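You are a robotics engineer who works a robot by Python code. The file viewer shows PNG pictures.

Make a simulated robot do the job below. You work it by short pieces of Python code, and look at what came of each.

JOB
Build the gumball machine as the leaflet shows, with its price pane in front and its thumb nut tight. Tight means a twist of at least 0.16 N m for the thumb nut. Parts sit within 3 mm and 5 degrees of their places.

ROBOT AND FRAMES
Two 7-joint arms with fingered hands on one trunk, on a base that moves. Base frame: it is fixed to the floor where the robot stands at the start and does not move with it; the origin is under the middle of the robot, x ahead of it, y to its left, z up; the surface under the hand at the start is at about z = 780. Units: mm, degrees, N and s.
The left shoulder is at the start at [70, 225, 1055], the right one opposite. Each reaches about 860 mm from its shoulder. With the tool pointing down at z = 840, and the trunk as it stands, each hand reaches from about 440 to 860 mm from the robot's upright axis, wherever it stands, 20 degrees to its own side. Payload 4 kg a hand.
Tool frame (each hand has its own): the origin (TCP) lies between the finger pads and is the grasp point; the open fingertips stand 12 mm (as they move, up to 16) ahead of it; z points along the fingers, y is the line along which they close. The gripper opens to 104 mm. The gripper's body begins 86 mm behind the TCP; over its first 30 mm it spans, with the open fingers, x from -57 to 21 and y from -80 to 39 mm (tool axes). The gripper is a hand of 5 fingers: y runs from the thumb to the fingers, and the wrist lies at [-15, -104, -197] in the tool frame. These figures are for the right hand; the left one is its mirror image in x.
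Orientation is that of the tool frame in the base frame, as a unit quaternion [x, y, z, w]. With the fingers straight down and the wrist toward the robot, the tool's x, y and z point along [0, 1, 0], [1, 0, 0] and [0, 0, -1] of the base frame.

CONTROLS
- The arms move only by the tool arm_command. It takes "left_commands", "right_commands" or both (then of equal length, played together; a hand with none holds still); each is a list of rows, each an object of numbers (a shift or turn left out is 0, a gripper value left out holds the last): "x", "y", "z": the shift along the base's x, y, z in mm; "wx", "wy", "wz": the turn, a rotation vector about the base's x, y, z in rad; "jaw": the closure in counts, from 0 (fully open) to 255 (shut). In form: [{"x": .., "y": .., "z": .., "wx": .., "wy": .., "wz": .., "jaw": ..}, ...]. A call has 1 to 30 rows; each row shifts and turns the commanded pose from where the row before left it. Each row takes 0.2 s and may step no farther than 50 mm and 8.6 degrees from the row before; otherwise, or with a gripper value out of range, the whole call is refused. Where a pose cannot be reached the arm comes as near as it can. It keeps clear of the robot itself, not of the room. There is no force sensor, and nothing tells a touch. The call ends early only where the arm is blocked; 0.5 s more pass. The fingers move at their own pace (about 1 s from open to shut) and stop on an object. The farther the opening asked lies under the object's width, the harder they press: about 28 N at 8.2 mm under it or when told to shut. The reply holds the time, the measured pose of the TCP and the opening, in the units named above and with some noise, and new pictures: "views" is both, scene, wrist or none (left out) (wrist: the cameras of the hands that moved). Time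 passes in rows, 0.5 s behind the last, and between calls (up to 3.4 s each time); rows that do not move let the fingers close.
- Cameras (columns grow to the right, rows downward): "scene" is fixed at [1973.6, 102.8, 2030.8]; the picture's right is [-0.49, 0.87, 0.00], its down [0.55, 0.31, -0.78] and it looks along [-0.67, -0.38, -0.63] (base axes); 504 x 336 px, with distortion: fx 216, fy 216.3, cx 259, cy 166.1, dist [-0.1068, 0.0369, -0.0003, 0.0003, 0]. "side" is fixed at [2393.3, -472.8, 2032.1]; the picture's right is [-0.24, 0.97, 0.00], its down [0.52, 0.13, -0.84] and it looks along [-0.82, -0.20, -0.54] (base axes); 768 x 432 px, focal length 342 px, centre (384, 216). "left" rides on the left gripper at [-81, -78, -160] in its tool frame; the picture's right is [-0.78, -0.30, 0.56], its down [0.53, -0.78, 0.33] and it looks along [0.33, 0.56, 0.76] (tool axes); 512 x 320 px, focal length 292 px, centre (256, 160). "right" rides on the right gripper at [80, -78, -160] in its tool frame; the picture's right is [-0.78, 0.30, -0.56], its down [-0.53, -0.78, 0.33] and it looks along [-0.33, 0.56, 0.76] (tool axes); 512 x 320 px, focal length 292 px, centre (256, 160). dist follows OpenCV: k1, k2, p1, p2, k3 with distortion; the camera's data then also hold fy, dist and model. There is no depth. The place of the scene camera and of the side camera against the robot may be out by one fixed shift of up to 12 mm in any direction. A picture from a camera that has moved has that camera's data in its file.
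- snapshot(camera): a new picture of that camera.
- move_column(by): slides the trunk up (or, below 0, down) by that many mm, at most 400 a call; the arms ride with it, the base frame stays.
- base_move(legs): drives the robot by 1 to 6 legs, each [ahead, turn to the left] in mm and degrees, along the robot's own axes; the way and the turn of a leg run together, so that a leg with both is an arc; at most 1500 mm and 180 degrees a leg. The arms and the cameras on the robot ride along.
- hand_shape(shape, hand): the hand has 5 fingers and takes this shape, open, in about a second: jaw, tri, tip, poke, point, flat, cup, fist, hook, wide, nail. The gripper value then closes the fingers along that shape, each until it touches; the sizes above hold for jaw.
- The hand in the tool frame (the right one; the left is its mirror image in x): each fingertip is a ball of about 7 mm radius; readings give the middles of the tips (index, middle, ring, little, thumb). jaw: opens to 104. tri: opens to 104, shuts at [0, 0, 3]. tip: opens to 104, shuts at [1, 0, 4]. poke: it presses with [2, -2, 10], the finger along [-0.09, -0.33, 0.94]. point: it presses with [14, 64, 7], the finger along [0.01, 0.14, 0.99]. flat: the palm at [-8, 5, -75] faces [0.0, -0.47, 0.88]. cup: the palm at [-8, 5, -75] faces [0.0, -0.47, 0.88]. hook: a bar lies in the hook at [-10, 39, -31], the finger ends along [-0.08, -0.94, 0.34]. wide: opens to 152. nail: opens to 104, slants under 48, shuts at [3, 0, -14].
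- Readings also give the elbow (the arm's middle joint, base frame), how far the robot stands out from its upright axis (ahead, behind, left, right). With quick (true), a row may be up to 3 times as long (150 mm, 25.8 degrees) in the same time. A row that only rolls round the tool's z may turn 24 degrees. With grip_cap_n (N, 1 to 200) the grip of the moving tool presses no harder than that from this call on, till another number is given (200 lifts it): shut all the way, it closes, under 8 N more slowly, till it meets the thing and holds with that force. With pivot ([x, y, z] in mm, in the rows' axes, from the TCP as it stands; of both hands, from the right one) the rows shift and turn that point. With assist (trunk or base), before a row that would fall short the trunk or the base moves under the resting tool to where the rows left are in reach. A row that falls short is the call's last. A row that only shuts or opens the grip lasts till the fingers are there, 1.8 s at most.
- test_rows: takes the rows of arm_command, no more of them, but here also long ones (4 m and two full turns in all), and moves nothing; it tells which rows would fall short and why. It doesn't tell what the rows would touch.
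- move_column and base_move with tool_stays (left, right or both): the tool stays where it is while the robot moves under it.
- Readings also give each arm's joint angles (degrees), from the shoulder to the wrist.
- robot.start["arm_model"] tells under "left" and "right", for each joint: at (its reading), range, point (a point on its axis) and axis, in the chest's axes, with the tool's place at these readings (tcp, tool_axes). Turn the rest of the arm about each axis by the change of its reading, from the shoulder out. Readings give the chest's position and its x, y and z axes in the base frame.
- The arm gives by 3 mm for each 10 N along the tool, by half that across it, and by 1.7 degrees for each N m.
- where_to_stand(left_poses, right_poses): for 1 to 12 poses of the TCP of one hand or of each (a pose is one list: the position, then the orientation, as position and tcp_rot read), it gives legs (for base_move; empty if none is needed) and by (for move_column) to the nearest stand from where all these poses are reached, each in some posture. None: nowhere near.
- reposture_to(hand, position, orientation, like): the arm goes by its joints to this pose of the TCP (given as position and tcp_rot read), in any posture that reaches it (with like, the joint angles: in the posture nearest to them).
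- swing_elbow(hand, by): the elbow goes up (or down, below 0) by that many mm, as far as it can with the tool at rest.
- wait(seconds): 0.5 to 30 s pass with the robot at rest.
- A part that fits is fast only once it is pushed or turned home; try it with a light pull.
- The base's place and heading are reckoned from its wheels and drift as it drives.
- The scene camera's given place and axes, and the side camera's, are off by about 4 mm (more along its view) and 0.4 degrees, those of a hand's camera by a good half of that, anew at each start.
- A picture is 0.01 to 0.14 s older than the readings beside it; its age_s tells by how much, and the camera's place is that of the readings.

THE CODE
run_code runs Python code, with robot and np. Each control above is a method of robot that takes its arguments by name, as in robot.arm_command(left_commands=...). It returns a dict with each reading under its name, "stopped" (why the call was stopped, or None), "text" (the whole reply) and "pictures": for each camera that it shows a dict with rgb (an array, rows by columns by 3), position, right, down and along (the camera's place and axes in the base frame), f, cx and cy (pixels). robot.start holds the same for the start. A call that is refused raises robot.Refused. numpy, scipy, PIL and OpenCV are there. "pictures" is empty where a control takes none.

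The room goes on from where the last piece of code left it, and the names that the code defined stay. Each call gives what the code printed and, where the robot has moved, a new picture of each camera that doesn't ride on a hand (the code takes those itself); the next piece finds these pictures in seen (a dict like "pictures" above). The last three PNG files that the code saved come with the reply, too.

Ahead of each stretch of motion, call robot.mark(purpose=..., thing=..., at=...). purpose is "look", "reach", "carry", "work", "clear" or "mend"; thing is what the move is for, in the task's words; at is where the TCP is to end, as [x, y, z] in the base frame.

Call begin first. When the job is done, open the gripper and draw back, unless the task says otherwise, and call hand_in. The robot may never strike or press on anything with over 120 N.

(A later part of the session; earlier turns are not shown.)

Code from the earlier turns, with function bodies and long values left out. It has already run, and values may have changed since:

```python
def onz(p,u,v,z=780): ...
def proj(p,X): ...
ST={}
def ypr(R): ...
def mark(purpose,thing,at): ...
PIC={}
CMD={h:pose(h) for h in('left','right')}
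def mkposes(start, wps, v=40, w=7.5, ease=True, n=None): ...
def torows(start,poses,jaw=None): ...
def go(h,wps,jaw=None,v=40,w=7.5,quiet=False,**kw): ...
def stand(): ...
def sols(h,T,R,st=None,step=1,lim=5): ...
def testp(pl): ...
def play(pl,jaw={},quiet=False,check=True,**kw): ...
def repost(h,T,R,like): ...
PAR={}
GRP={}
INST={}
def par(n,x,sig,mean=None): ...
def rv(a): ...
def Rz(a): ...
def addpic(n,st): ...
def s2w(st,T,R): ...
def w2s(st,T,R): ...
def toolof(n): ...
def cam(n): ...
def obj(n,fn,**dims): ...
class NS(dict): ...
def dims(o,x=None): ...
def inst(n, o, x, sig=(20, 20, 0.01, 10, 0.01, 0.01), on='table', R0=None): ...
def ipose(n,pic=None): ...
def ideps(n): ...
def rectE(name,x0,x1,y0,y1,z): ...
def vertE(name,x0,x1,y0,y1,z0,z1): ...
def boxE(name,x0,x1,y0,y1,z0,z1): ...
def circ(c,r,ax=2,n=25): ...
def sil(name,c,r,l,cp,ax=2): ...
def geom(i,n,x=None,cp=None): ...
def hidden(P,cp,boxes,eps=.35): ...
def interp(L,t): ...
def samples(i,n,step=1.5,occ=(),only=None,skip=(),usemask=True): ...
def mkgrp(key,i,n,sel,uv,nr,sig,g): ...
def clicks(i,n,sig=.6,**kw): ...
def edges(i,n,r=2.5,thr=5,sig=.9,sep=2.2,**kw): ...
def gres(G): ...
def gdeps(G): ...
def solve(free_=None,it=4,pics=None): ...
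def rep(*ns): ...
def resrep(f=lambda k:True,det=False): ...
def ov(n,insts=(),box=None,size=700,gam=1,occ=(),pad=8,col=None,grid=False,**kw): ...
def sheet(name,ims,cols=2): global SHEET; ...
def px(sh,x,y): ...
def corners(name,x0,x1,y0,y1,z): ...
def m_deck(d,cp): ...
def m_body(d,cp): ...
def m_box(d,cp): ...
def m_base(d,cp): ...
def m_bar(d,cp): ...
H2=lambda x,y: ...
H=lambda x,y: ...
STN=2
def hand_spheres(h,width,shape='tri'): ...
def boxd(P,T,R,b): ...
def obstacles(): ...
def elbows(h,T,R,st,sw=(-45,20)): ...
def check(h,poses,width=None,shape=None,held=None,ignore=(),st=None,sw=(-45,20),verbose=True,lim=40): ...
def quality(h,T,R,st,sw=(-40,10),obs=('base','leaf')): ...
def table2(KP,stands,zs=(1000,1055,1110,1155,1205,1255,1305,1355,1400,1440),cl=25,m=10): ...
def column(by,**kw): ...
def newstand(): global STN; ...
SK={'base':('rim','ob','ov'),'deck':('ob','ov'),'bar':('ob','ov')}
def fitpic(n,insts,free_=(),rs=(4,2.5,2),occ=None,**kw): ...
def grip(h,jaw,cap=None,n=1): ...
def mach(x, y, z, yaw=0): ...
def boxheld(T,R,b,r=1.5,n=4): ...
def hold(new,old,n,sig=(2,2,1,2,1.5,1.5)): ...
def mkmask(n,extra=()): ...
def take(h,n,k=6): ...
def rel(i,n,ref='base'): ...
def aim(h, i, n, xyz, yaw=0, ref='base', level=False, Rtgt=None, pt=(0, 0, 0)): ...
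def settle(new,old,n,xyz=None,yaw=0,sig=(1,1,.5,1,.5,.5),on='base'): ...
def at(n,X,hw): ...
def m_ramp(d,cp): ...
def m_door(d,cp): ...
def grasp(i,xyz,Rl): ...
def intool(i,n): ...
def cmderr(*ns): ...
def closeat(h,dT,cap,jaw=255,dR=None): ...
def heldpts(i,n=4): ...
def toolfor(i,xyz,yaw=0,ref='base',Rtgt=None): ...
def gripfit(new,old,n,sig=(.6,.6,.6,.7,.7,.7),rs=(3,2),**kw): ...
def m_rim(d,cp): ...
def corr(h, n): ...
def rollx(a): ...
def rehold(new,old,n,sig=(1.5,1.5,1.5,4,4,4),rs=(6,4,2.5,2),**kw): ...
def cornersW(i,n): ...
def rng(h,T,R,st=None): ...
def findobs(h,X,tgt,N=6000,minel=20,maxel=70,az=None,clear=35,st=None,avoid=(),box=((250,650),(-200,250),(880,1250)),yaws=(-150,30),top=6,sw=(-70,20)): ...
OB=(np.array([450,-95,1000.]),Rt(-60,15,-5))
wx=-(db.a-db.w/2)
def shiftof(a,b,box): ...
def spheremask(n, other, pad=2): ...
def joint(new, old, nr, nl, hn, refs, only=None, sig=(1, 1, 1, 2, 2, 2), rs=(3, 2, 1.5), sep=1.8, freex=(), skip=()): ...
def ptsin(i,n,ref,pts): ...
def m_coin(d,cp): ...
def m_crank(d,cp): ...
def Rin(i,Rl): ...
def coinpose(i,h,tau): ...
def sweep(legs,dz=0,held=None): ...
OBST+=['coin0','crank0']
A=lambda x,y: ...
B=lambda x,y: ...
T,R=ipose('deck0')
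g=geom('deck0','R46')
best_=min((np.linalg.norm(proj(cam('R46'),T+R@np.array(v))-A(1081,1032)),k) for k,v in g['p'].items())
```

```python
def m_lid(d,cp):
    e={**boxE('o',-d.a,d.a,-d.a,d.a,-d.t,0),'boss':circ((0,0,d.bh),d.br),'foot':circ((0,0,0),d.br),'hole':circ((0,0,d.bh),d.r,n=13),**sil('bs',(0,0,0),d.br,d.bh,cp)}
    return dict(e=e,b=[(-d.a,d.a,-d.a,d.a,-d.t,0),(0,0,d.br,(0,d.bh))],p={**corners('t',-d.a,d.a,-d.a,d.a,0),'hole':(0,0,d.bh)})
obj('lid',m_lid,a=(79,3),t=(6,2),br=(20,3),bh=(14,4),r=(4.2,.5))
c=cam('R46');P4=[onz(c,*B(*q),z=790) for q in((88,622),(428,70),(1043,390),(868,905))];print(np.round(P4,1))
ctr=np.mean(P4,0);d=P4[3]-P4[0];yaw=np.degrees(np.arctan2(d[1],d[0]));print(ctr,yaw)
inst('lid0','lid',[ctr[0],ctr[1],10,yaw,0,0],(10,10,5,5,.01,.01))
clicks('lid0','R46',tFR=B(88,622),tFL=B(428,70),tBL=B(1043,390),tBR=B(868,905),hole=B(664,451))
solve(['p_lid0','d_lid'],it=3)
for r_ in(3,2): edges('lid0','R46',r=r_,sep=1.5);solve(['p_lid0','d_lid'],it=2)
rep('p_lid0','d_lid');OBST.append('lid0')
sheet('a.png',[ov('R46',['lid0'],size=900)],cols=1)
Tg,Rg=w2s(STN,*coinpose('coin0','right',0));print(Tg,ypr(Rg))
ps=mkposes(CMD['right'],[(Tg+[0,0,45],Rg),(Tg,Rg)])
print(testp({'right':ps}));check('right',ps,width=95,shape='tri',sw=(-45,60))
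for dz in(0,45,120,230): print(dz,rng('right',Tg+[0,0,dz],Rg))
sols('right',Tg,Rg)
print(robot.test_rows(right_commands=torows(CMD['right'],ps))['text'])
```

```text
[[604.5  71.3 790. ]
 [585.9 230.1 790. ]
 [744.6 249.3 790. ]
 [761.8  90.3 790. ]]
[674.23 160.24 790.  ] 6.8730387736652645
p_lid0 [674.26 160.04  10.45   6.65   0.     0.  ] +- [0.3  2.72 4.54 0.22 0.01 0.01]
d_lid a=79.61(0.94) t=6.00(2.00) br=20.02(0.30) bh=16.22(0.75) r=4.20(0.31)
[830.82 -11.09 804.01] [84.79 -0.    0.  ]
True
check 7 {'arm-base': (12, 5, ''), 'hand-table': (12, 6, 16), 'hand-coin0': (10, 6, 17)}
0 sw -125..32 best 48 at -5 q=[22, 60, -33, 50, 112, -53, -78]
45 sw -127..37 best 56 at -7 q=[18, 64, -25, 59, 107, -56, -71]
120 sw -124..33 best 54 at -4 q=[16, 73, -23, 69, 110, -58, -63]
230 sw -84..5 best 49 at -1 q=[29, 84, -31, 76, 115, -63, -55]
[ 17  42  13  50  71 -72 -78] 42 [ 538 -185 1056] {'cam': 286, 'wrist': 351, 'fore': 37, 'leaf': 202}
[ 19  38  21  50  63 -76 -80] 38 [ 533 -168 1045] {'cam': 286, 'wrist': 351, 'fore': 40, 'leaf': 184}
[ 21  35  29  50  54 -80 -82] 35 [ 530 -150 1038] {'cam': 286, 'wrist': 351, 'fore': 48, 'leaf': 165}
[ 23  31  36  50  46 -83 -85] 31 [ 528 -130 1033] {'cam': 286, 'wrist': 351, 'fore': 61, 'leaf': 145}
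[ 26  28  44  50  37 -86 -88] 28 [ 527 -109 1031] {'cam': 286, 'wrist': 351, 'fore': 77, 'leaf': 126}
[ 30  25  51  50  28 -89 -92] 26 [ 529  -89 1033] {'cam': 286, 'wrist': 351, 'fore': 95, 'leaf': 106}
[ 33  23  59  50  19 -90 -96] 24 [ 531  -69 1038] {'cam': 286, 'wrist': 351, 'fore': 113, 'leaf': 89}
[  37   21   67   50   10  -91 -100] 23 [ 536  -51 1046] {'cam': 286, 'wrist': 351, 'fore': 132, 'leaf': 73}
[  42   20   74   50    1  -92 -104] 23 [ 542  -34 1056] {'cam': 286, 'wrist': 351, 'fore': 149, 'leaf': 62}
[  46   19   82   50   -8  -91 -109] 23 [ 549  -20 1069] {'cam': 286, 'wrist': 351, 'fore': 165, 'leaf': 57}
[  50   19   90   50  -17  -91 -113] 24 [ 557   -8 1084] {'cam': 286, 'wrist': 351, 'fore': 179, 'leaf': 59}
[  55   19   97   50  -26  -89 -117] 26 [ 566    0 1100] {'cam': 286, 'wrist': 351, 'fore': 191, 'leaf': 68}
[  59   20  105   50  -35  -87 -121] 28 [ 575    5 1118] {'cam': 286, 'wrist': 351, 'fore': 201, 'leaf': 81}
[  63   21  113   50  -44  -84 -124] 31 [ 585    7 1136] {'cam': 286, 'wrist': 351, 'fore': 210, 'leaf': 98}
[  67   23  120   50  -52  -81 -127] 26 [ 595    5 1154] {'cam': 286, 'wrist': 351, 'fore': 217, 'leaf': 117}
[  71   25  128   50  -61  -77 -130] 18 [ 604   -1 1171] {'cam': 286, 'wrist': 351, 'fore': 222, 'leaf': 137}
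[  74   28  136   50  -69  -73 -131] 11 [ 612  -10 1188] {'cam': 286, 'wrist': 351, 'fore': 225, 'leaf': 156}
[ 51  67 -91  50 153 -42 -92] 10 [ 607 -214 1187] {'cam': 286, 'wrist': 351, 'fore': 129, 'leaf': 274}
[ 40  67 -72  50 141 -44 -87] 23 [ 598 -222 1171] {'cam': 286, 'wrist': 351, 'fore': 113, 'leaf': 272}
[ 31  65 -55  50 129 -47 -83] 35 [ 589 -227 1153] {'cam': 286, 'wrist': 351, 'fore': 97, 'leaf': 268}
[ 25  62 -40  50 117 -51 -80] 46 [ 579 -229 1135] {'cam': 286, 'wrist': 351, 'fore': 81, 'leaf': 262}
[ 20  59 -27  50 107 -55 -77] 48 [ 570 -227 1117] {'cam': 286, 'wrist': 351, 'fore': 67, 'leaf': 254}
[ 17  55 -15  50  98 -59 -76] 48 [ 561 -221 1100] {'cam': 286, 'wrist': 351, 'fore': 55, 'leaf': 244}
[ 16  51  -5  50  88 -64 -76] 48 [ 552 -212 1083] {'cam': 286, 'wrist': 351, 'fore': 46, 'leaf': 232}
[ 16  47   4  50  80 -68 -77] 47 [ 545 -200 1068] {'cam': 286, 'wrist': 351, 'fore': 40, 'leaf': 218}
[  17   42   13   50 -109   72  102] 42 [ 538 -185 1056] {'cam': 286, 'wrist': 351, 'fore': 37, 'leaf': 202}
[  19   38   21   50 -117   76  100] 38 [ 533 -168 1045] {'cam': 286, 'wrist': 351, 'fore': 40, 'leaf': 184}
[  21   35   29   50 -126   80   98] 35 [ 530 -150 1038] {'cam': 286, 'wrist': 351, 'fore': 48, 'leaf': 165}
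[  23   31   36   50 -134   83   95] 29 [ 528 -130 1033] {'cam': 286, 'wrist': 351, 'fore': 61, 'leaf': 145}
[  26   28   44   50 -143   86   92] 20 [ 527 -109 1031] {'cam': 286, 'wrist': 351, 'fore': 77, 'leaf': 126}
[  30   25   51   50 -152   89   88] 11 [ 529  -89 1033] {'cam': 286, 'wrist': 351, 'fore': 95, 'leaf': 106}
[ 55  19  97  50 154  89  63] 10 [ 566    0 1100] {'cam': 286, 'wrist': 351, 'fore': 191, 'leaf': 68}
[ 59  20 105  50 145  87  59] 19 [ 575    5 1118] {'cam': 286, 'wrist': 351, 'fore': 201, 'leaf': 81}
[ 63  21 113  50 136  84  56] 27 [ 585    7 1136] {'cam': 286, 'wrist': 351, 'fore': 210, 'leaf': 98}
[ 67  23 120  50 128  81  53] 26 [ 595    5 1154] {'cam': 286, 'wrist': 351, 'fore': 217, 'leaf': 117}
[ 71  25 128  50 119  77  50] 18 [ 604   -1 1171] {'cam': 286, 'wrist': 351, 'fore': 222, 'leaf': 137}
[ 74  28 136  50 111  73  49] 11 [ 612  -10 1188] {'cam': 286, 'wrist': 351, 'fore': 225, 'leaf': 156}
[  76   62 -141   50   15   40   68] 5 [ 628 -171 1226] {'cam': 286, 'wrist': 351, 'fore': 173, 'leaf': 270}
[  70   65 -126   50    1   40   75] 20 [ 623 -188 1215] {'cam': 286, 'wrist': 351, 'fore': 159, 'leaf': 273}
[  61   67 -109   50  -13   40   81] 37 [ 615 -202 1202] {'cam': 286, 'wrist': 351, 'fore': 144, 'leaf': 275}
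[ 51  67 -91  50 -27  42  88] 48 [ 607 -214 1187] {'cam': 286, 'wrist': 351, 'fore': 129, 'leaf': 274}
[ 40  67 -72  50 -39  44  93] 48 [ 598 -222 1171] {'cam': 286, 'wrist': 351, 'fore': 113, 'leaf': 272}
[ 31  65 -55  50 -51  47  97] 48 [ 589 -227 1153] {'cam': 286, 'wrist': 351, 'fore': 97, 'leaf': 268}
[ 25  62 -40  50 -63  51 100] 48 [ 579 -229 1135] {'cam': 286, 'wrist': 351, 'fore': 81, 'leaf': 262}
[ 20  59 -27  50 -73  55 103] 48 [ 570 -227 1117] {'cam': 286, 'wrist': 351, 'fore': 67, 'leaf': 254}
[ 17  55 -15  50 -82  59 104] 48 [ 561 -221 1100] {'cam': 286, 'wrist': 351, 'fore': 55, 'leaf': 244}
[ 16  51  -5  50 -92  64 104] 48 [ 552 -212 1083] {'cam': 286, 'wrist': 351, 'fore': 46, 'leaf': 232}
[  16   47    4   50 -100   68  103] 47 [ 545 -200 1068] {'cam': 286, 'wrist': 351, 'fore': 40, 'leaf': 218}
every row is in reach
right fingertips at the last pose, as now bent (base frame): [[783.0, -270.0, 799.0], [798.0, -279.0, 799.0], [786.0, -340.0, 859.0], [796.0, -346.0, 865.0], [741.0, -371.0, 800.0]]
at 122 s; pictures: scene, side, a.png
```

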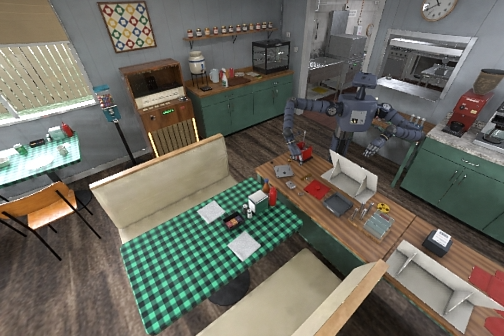

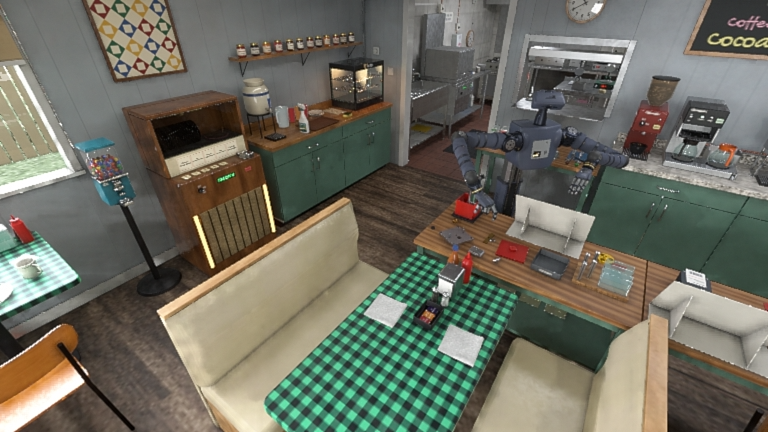

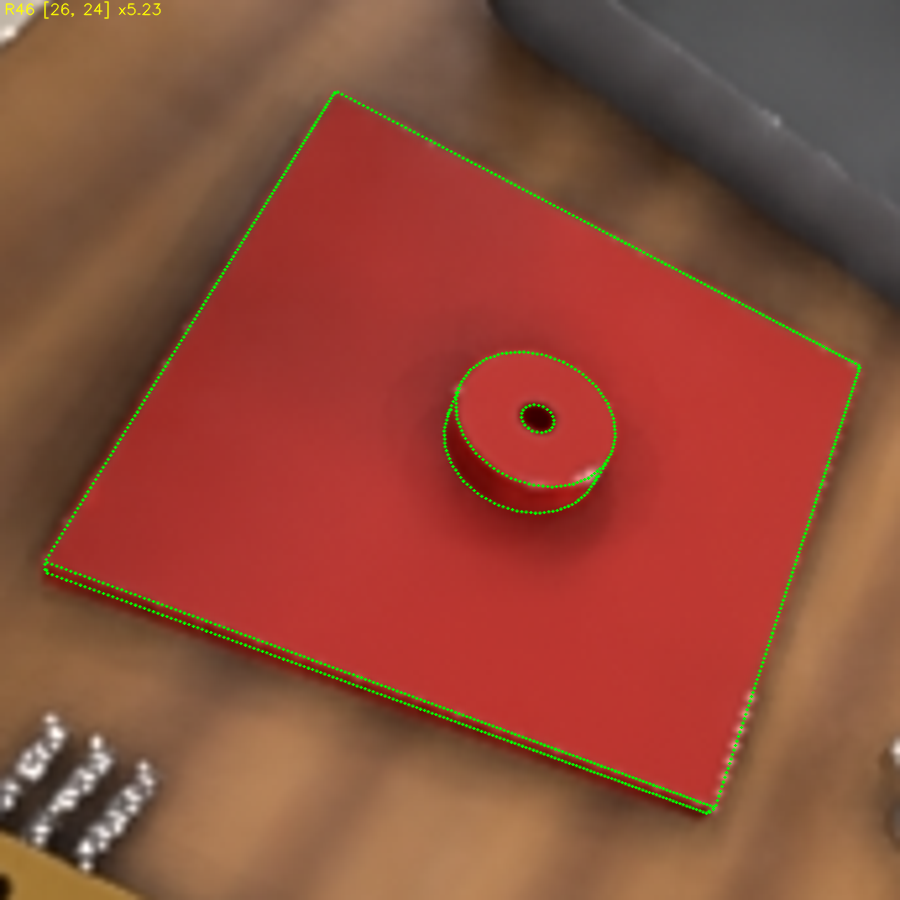

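```python
mark('reach','coin plate',Tg)
go('right',[(Tg+[-6,0,110],Rg),(Tg+[0,0,30],Rg)],v=38)
take('right','R47');take('left','L47')
fitpic('R47',['crank0','lid0'],rs=(3,2),sep=1.5)
sheet('a.png',[ov('R47',['coin0','crank0','lid0'],box=(0,0,512,320),size=1200),ov('L47',['coin0'],size=750,pad=30)],cols=1)
```

```text
EXTRA {"right joints allow a turn about the tool's z of": [30.0, -30.0]}
right at [829.9 -12.1 829.9] ypr [84.9  0.1  0.2] err [-1.  -1.  -4.1] [0.1 0.2 0.1] w 95.3 q [17, 59, -18, 55, 102, -58, -73] elb [ 566 -238 1119] {'cam': 285, 'wrist': 351, 'fore': 65, 'leaf': 262} n 7 t 123.8
('crank0', 'R47', 'e') 108 med|r| 0.34 ; ('lid0', 'R47', 'e') 258 med|r| 0.22 ; 
pic_R47 [ 0.62  1.14  0.55  0.01 -0.04  0.04] +- [0.24 0.44 0.46 0.09 0.08 0.06]
st_5 [0.32 2.39 0.57] +- [0.2  0.2  0.04]
at 124 s; pictures: scene, side, a.png
```

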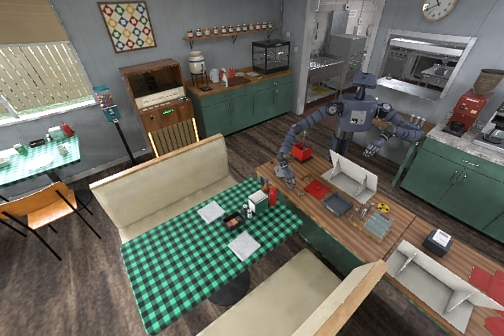

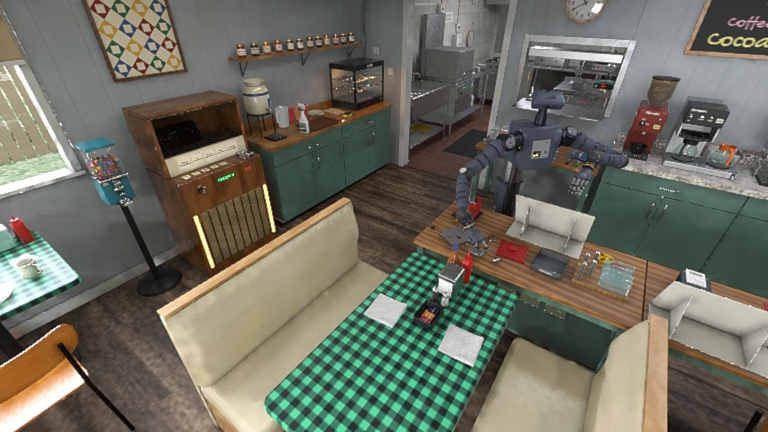

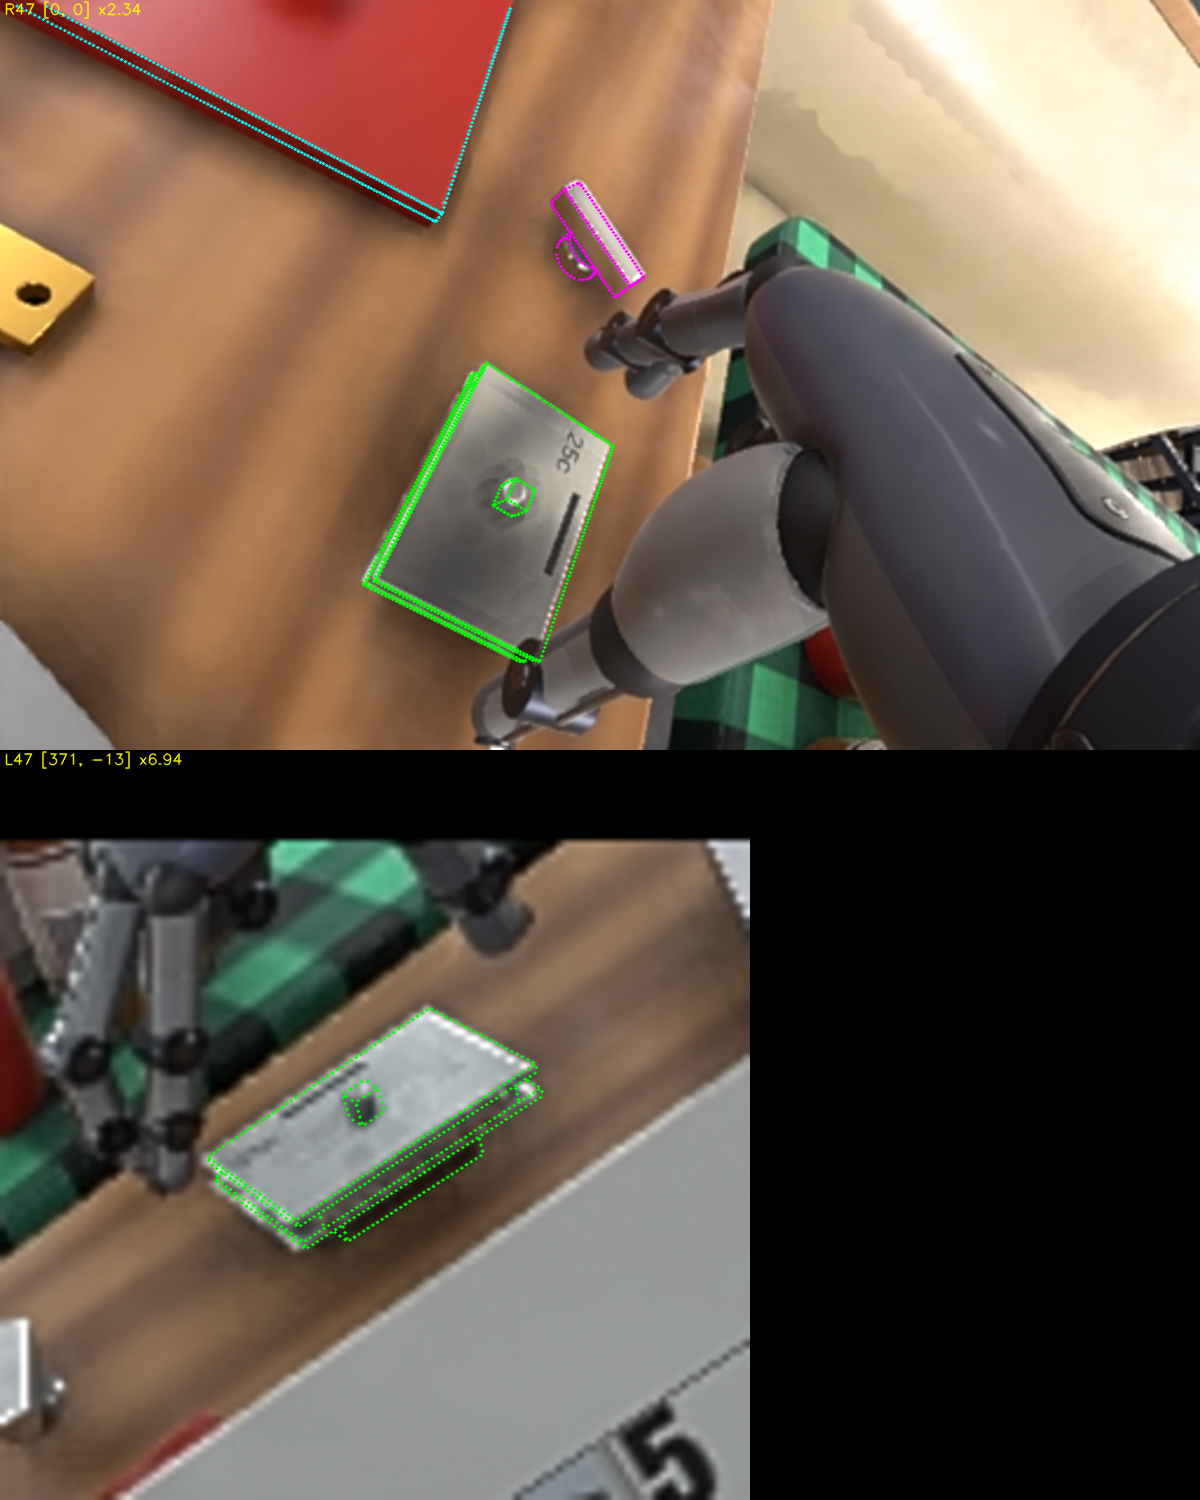

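```python
for it in range(2):
    for n in('R46','R47'):
        edges('coin0',n,r=2,only=('f','k'),sep=1.5);edges('crank0',n,r=2,only=('of','ot','ob','ov'),sep=1.5);edges('lid0',n,r=3,sep=1.5)
    edges('bar0','R47',r=2,skip=SK['bar']);edges('deck0','R47',r=2,skip=SK['deck'])
    solve(['p_coin0','p_crank0','p_lid0','d_lid','pic_R46','pic_R47','pic_L46','st_5','d_coin'],it=2)
rep('p_coin0','d_coin','p_crank0','p_lid0','d_lid','pic_R46','pic_R47','st_5');resrep(lambda k:k[1] in('R47',),det=True)
cmderr('R46','R47');print(intool('coin0','R47'))
sheet('a.png',[ov('R47',['coin0'],size=750,pad=6),ov('R47',['crank0'],size=750,pad=6),ov('R47',[],box=at('R47',ptsin('coin0',None,'coin0',[[0,0,0]])[0]*0+ipose('coin0')[0]+ipose('coin0')[1]@[-10,0,24.5],20),size=750),ov('R47',[],box=at('R47',ipose('crank0')[0]+[0,0,12],30),size=750,gam=.7)],cols=2)
```

```text
p_coin0 [791.46  -1.86  20.33  -4.74   0.     0.  ] +- [0.49 0.25 0.35 0.21 0.01 0.01]
d_coin w=37.02(0.17) t=5.88(0.13) g=3.04(0.10) h=51.83(0.47) c=30.20(0.30) bx=20.21(0.68) by=21.65(0.89) b0=9.28(1.00) b1=40.27(1.68) sl=14.88(1.01) sw=3.50(1.00) sz=24.55(1.11)
p_crank0 [821.09 117.87   0.    59.6    0.     0.  ] +- [0.28 0.22 0.01 0.5  0.01 0.01]
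p_lid0 [674.56 159.29  11.48   6.44   0.     0.  ] +- [0.32 0.77 0.83 0.1  0.01 0.01]
d_lid a=79.84(0.21) t=0.42(0.21) br=19.93(0.19) bh=16.36(0.50) r=4.19(0.31)
pic_R46 [-0.24 -0.1  -0.59  0.02  0.07 -0.04] +- [0.52 0.5  0.46 0.08 0.08 0.07]
pic_R47 [ 0.65  0.73  0.59 -0.07 -0.01  0.04] +- [0.51 0.49 0.32 0.08 0.08 0.07]
st_5 [0.85 2.96 0.55] +- [0.62 0.69 0.1 ]
('crank0', 'R47', 'e') {'otF': (-1.47, 30), 'obF': (0.12, 31), 'obB': (-0.06, 22), 'obL': (-0.24, 3), 'ovFL': (0.63, 2)}
('lid0', 'R47', 'e') {'otB': (-0.08, 58), 'otR': (-0.01, 137), 'obR': (0.05, 63)}
('coin0', 'R47', 'e') {'ftF': (0.08, 63), 'fvFL': (-0.01, 40)}
('bar0', 'R47', 'e') {'otF': (-0.08, 34), 'otB': (1.55, 1), 'hL': (-0.46, 19)}

R46 seen-cmd [ 0.53 -0.49 -1.58] [-0.02  0.12 -0.01] reads [0. 0. 0.] [ 1.6 -0.8 -2. ]
R47 seen-cmd [-0.26 -0.76 -4.01] [0.09 0.23 0.16] reads [-1.  -1.  -4.1] [-0.9 -2.  -5.1]
(array([-29.54,  -0.22,  38.09]), array([ 90.07,  -0.25, -89.76]))
at 124 s; pictures: a.png
```

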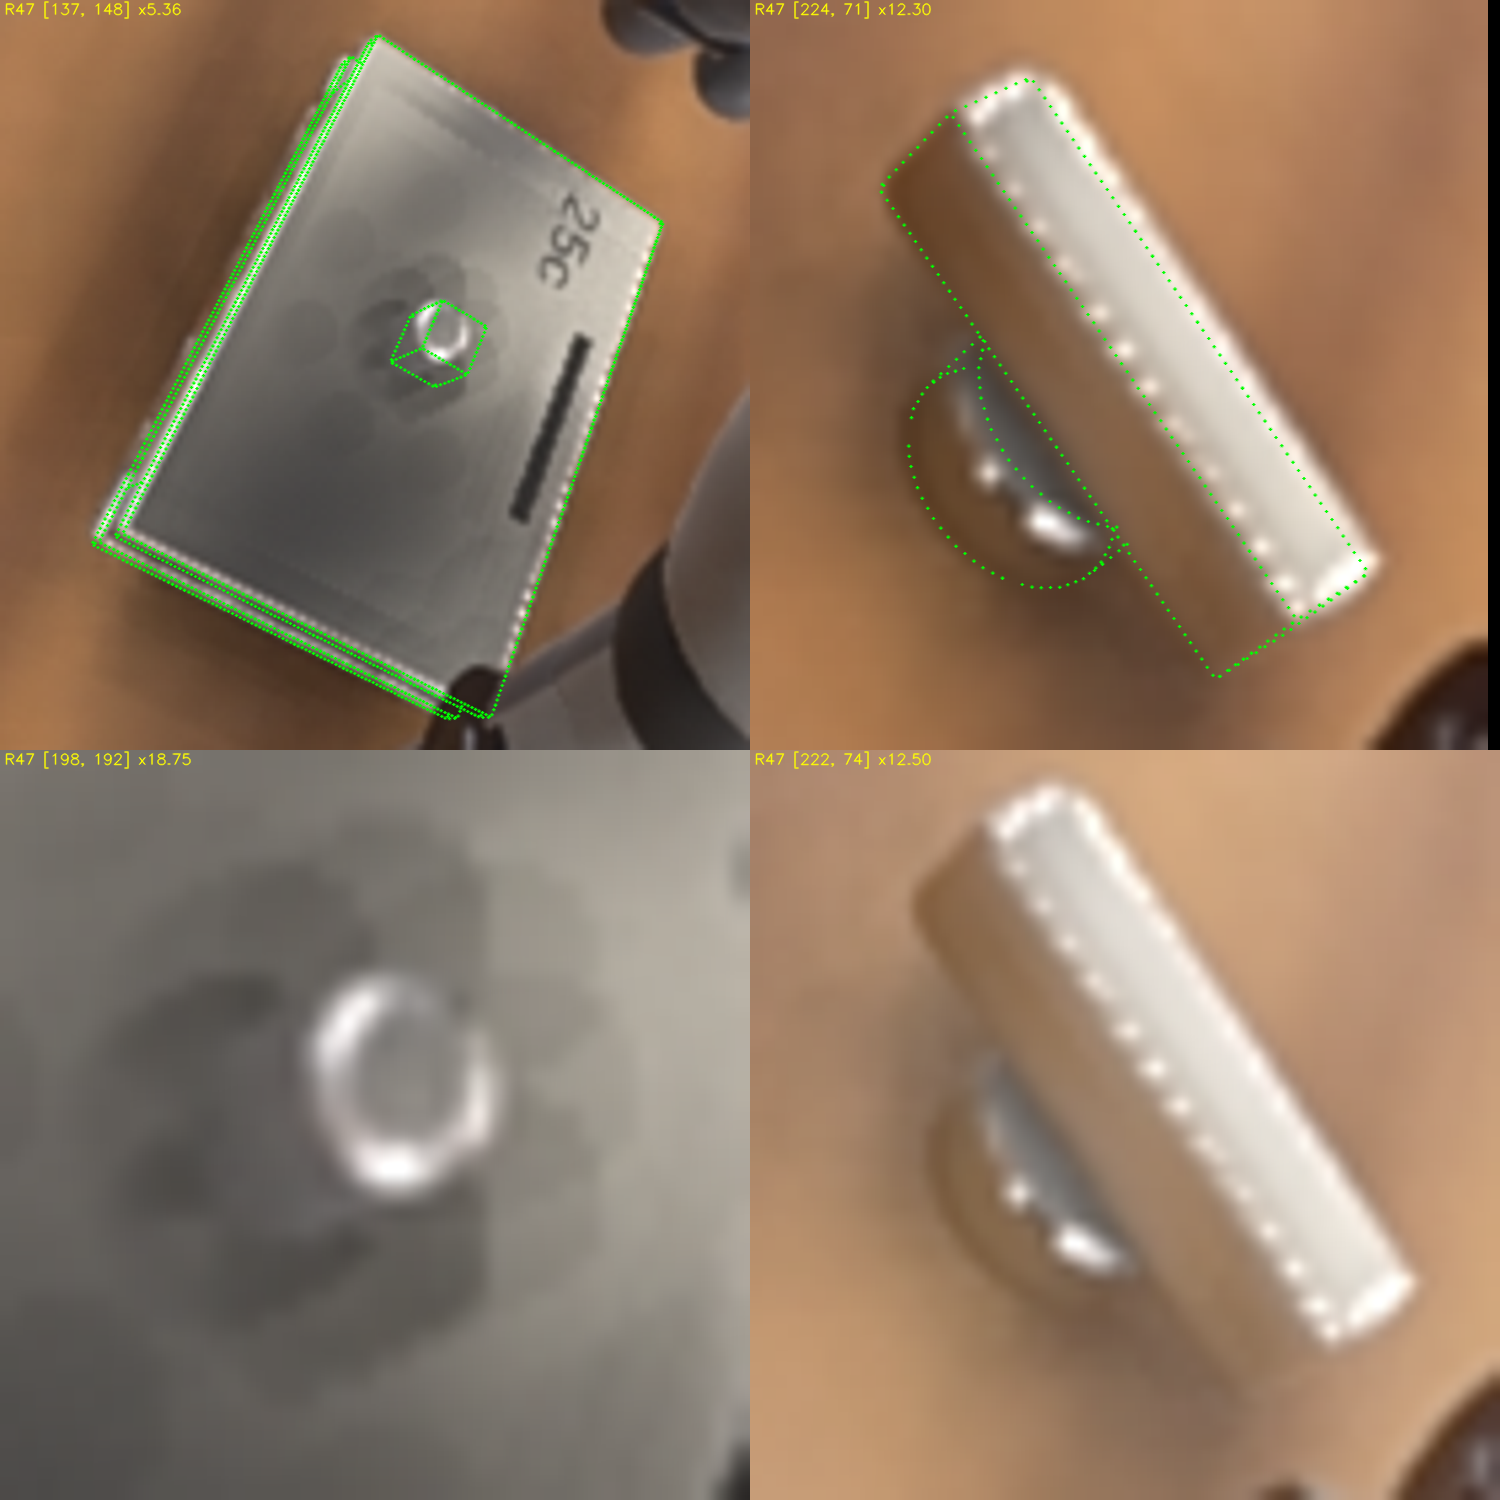

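```python
PAR['d_lid']['x'][1]=10;PAR['d_lid']['m'][1]=10
for n in('R46','R47'): GRP.pop(('lid0',n,'e'),None)
Tg,Rg=w2s(STN,*coinpose('coin0','right',0));Tg=Tg+corr('right','R47');print(Tg,Tg-CMD['right'][0])
ps=mkposes(CMD['right'],[(Tg,Rg)],v=14)
play({'right':ps},{'right':[25,35,45][-len(ps):]})
take('right','R48');
for it in range(2):
    edges('coin0','R48',r=2.5,only=('f','k'),sep=1.5);edges('crank0','R48',r=2,only=('ob','ov'),sep=1.5);edges('lid0','R48',r=2,only=('ot',),sep=1.5);solve(['pic_R48'],it=2)
resrep(lambda k:k[1]=='R48');print(intool('coin0','R48'),ST['right_fingertips'])
sheet('a.png',[ov('R48',['coin0'],size=800,pad=30)],cols=1)
```

```text
[830.75 -10.86 807.97] [ -0.07   0.23 -26.04]
EXTRA {"right joints allow a turn about the tool's z of": [30.0, -20.0]}
right at [829.   -9.5 807. ] ypr [84.9 -0.1  0.2] err [-1.7  1.3 -1. ] [-0.   0.2  0.2] w 87.8 q [18, 56, -19, 51, 101, -58, -76] elb [ 561 -222 1109] {'cam': 285, 'wrist': 351, 'fore': 57, 'leaf': 246} n 3 t 124.8
('coin0', 'R48', 'e') 61 med|r| 0.35 ; ('crank0', 'R48', 'e') 60 med|r| 0.17 ; ('lid0', 'R48', 'e') 165 med|r| 0.11 ; 
(array([-7.03,  0.01, 36.75]), array([ 90.05,  -0.23, -89.73])) [[9.0, 50.1, 5.2], [-8.2, 45.7, 3.7], [-24.3, -6.5, -56.3], [-35.8, -7.6, -62.9], [0.3, -44.0, 5.6]]
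at 125 s; pictures: scene, side, a.png
```

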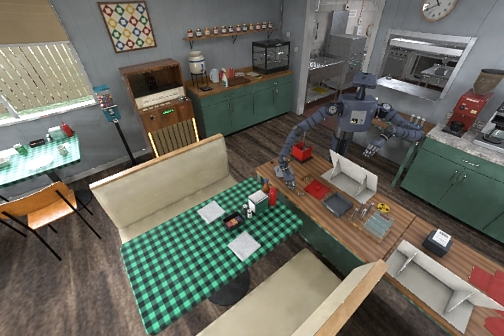

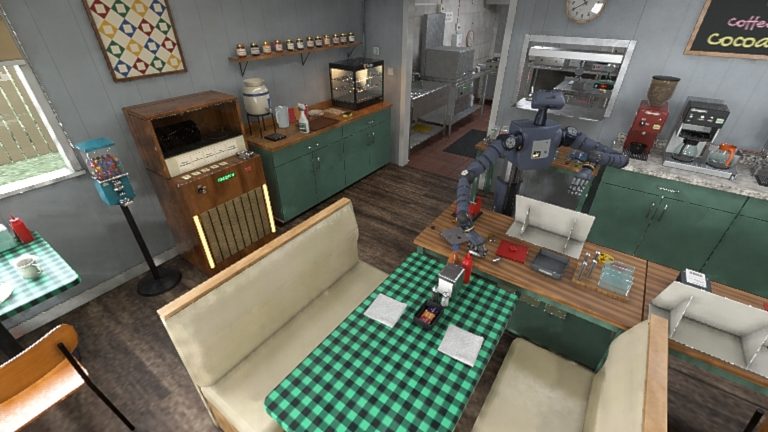

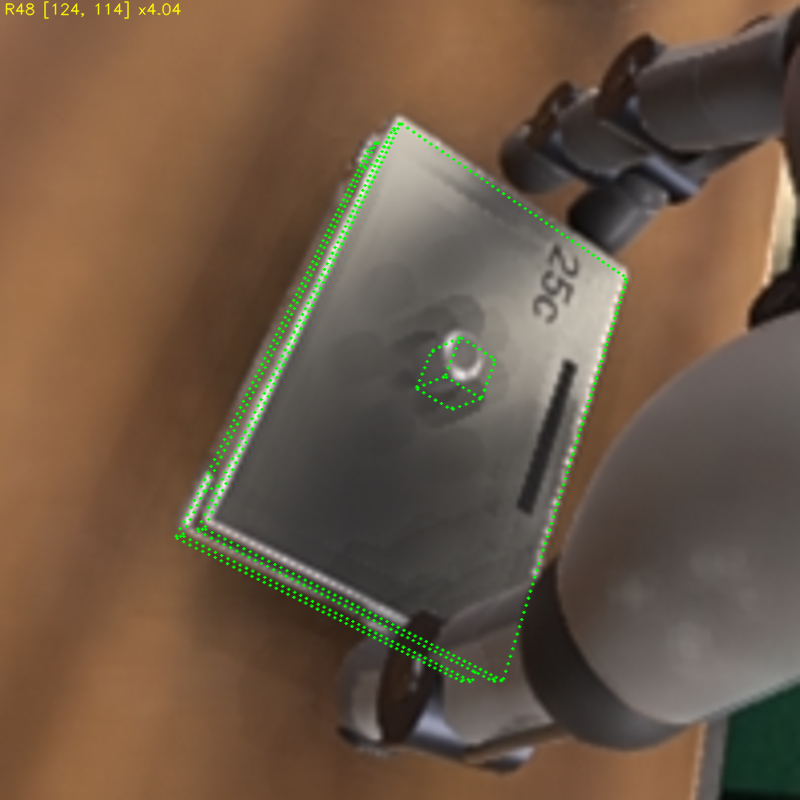

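```python
GRP.pop(('coin0','R48','e'),None);solve(['pic_R48'],it=2)
inst('coin1','coin',PAR['p_coin0']['x'].copy(),[3,3,.3,3,.01,.01],R0=INST['coin0']['R0'])
for r_ in(3,2,1.5): edges('coin1','R48',r=r_,only=('f',),sep=1.0);solve(['p_coin1'],it=2)
resrep(lambda k:k[1]=='R48',det=True);print(PAR['p_coin1']['x']-PAR['p_coin0']['x'],intool('coin1','R48'));rep('pic_R48');cmderr('R47','R48')
sheet('a.png',[ov('R48',['coin1'],size=800,pad=30),ov('R48',['crank0','lid0'],size=800,pad=40)],cols=2)
print(PIC['R47']['tips'])
```

```text
('crank0', 'R48', 'e') {'obF': (0.14, 33), 'obB': (-0.2, 21), 'obL': (-0.26, 4), 'ovFL': (0.61, 2)}
('lid0', 'R48', 'e') {'otB': (-0.03, 46), 'otR': (-0.0, 119)}
('coin1', 'R48', 'e') {'ftF': (-0.14, 32), 'fbF': (0.05, 72), 'fbB': (0.05, 69), 'fvFR': (0.4, 26), 'fvFL': (0.92, 3), 'fvBR': (-0.31, 31)}

[-0.27 -0.17  0.24  1.14  0.    0.  ] (array([-6.07,  0.54, 37.14]), array([ 90.  ,   0.87, -89.81]))
pic_R48 [-0.54  0.26  0.56  0.02 -0.02  0.04] +- [0.21 0.45 0.42 0.09 0.08 0.07]
R47 seen-cmd [-0.26 -0.76 -4.01] [0.09 0.23 0.16] reads [-1.  -1.  -4.1] [-0.9 -2.  -5.1]
R48 seen-cmd [-1.28  0.42 -1.2 ] [0.01 0.19 0.27] reads [-1.7  1.3 -1. ] [ 0.2 -1.  -2.5]
[[9.2, 54.2, 3.6], [-8.2, 52.9, 4.2], [-24.3, -6.5, -56.3], [-36.5, -7.9, -62.4], [0.1, -54.7, 3.8]]
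at 125 s; pictures: a.png
```

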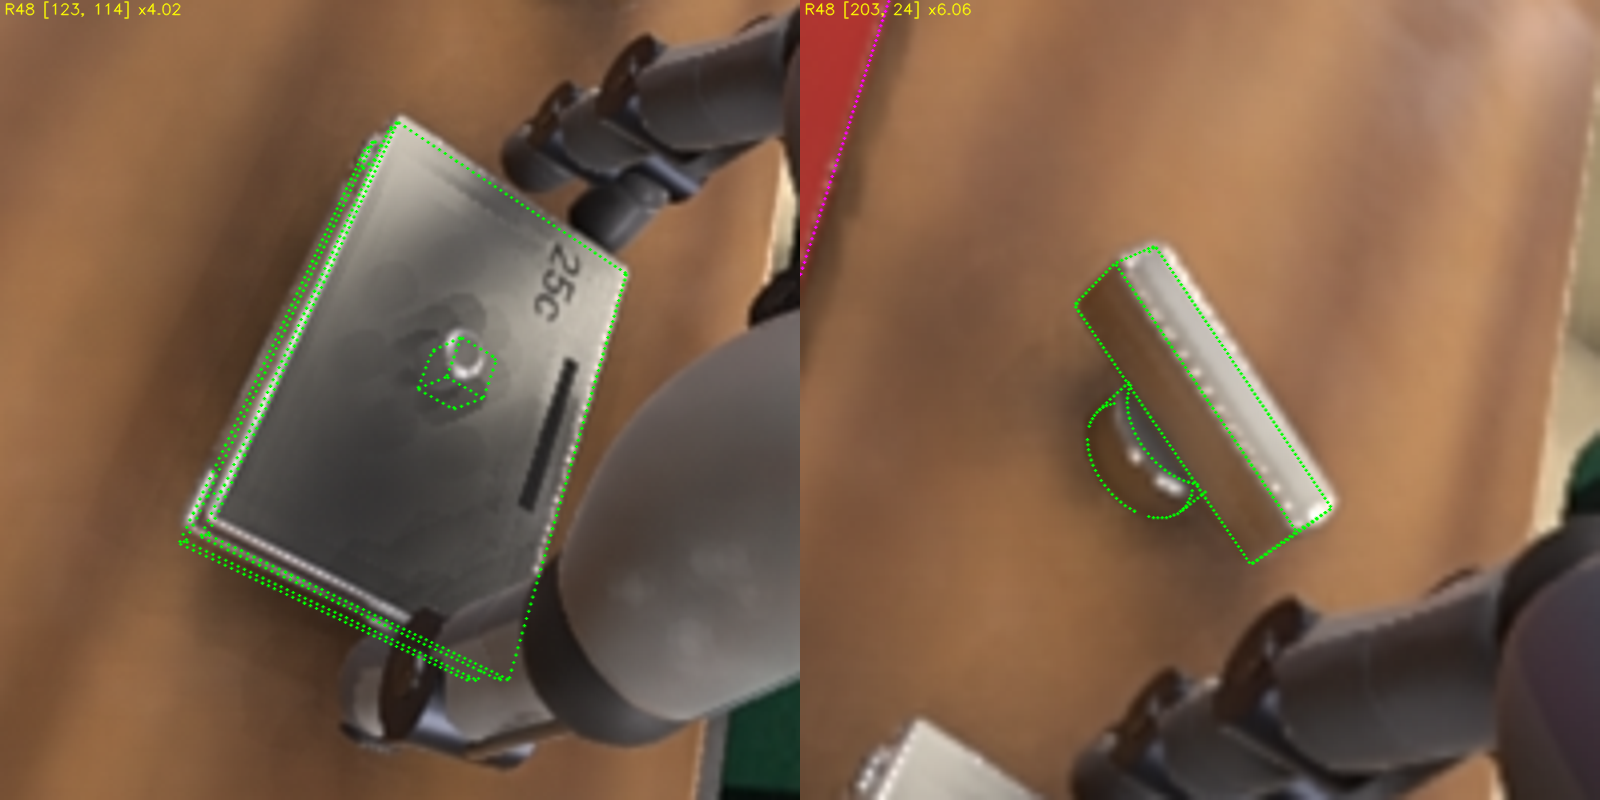

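```python
closeat('right',np.array([1.2,0,-1.0]),20)
take('right','R49');take('left','L49')
edges('crank0','R49',r=2,only=('ob','ov'),sep=1.5);edges('lid0','R49',r=2,only=('ot',),sep=1.5);solve(['pic_R49'],it=2)
sheet('a.png',[ov('R49',['coin0'],size=800,pad=30),ov('L49',['coin0'],size=800,pad=20)],cols=2);print(intool('coin0','R49'))
```

```text
right w 68.8 [[9.3, 39.4, 4.2], [-8.6, 39.5, 4.4], [-24.6, -6.6, -60.8], [-35.8, -7.0, -66.8], [0.8, -43.2, 4.1]] t 126.7 None
(array([-4.33,  1.31, 39.4 ]), array([ 90.01,  -0.27, -89.82]))
at 127 s; pictures: scene, side, a.png
```

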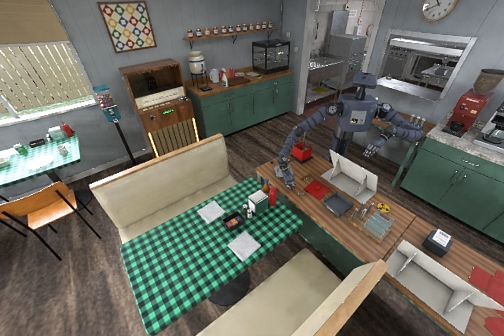

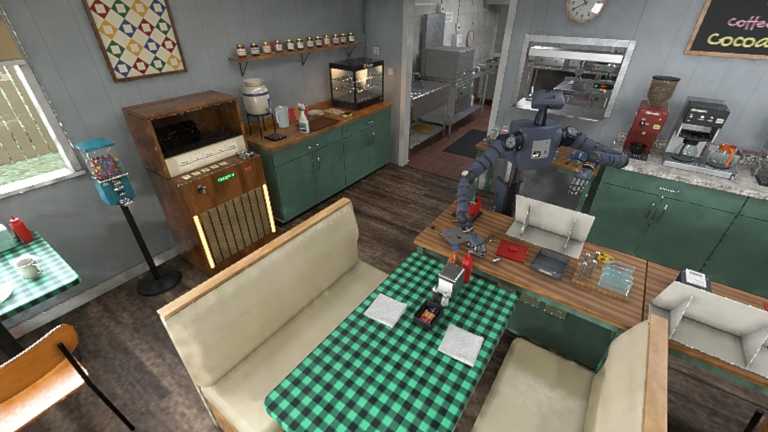

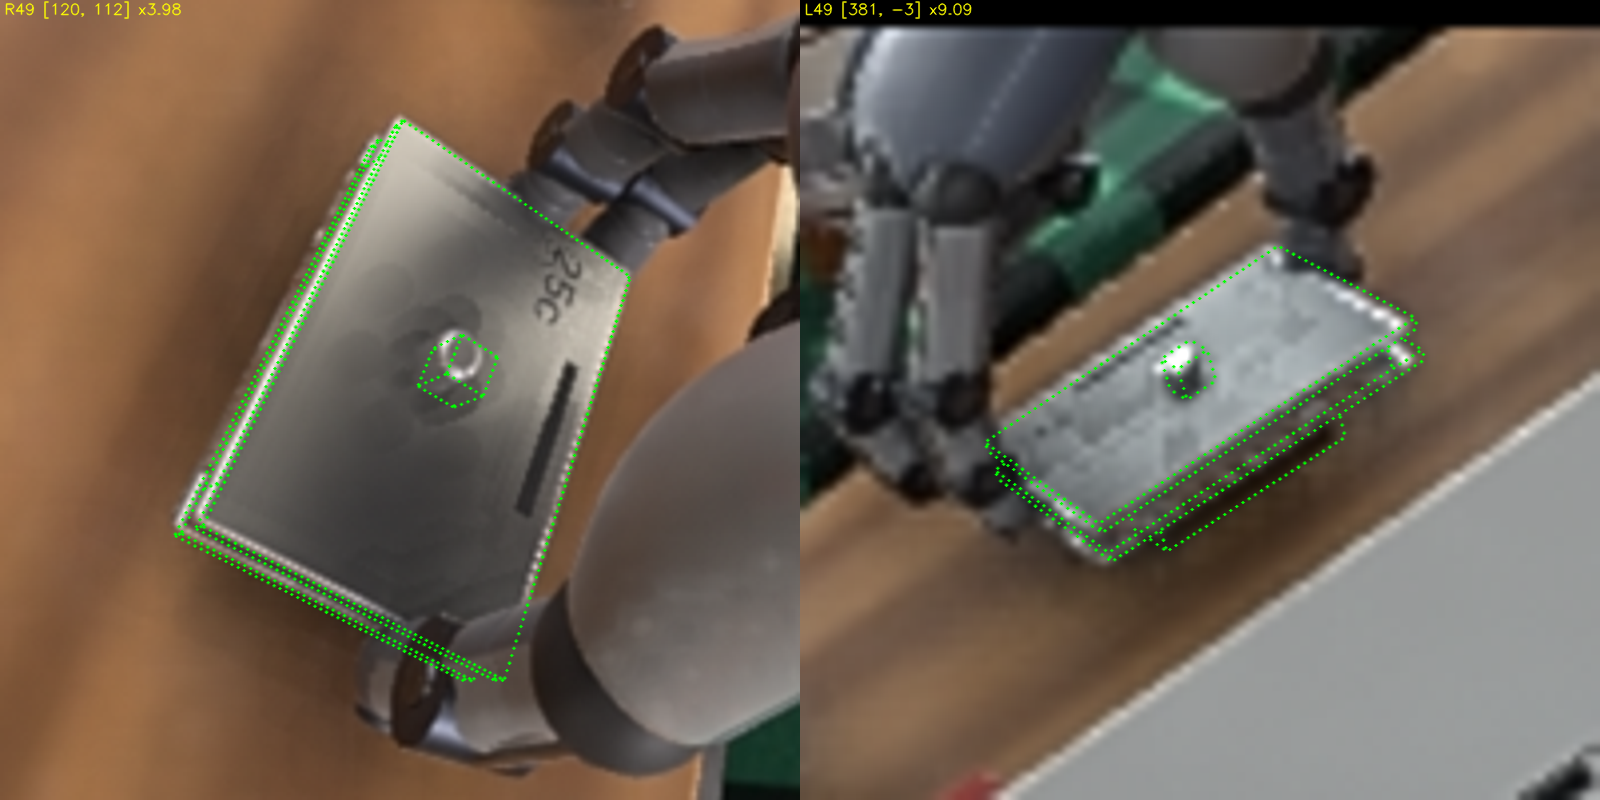

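```python
hold('coinH','coin0','R49',(2,2,1,2,2,2))
for r_ in(3,2,1.5): edges('coinH','R49',r=r_,only=('f',),sep=1.0);solve(['p_coinH'],it=2)
print(intool('coinH','R49'));OBST.remove('coin0')
rep('p_coinM','p_coinU');print(INST['coinU']['on'],wx)
sheet('a.png',[ov('R49',['coinH'],size=800,pad=30)],cols=1)
Tp,Rp=coinpose('coinU','right',0);print(Tp,ypr(Rp))
def arcend(st,legs):
    o=np.array([st[0],st[1],0.]);a=st[2]
    for L,dA in legs:
        for k in range(30): o=o+Rz(a+dA/60)@[L/30,0,0];a+=dA/30
    return (o[0],o[1],a,st[3])
for legs in([[-78,-50]],[[-78,-40]],[[-78,-30]],[[-130,-50]],[[-130,-40]],[[-130,-30]],[[-180,-40]],[[-180,-30]],[[-180,-20]],[[-180,-10]],[[-250,-10]]):
    s=arcend(stand(),legs);print(legs,np.round(s),'R',rng('right',Tp,Rp,s),'| L',rng('left',np.array(OB[0]),OB[1],s))
```

```text
(array([-3.66,  0.27, 39.83]), array([ 89.44,   0.63, -87.85]))
p_coinM [-60.23   0.    53.95   0.     0.     0.  ] +- [-0.  0.  0.  0.  0.  0.]
p_coinU [-60.23   0.   111.93   0.     0.     0.  ] +- [-0.  0.  0.  0.  0.  0.]
bodyM -60.22732567392538
[ 391.34 -220.67  945.55] [ 88.48   0.   -90.16]
[[-78, -50]] [  25.  -42.   -1. 1280.] R sw -67..52 best 20 at 37 q=[42, 65, -118, 123, -94, -62, 42] | L sw -107..50 best 23 at -77 q=[16, 5, -29, 121, 37, -83, -14]
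[[-78, -40]] [  27.  -48.    9. 1280.] R sw -64..55 best 18 at 55 q=[14, 72, -95, 125, -99, -66, 41] | L sw -104..53 best 30 at -59 q=[31, 11, -48, 113, 46, -72, -5]
[[-78, -30]] [  30.  -54.   19. 1280.] R sw -27..55 best 11 at -19 q=[-55, -12, 24, 125, 122, -48, 154] | L sw -93..48 best 37 at -11 q=[71, 15, -91, 106, 61, -38, 18]
[[-130, -50]] [ -21.  -62.   -1. 1280.] R sw -58..38 best 23 at 23 q=[48, 59, -117, 120, -86, -59, 41] | L sw -105..44 best 30 at -67 q=[24, 12, -29, 113, 46, -78, -13]
[[-130, -40]] [ -18.  -73.    9. 1280.] R sw -74..53 best 20 at 38 q=[41, 65, -118, 124, -87, -70, 39] | L sw -101..48 best 38 at -49 q=[39, 16, -50, 106, 55, -65, -7]
[[-130, -30]] [ -13.  -83.   19. 1280.] R sw -63..56 best 18 at 56 q=[13, 71, -96, 125, -93, -74, 37] | L sw -99..58 best 38 at -9 q=[72, 16, -90, 98, 75, -35, 3]
[[-180, -40]] [ -61.  -97.    9. 1280.] R sw -64..40 best 23 at 25 q=[47, 60, -118, 121, -80, -67, 39] | L sw -100..49 best 46 at -25 q=[58, 25, -69, 97, 72, -47, -6]
[[-180, -30]] [ -54. -111.   19. 1280.] R sw -80..54 best 20 at 39 q=[40, 65, -118, 124, -82, -78, 37] | L sw -97..52 best 38 at -7 q=[74, 16, -90, 89, 89, -35, -12]
[[-180, -20]] [ -45. -124.   29. 1280.] R sw -62..57 best 18 at 57 q=[13, 70, -96, 126, -87, -83, 35] | L sw -87..54 best 27 at -12 q=[72, 5, -87, 81, 94, -40, -23]
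[[-180, -10]] [ -36. -136.   39. 1280.] R sw -19..55 best 8 at -12 q=[-57, -13, 20, 126, 143, -30, 134] | L sw -71..48 best 16 at -11 q=[73, -6, -90, 73, 104, -41, -33]
[[-250, -10]] [ -86. -185.   39. 1280.] R sw -75..59 best 18 at 44 q=[18, 69, -99, 125, -78, -90, 34] | L sw -63..49 best 12 at -10 q=[75, -10, -88, 54, 117, -48, -51]
at 127 s; pictures: a.png
```

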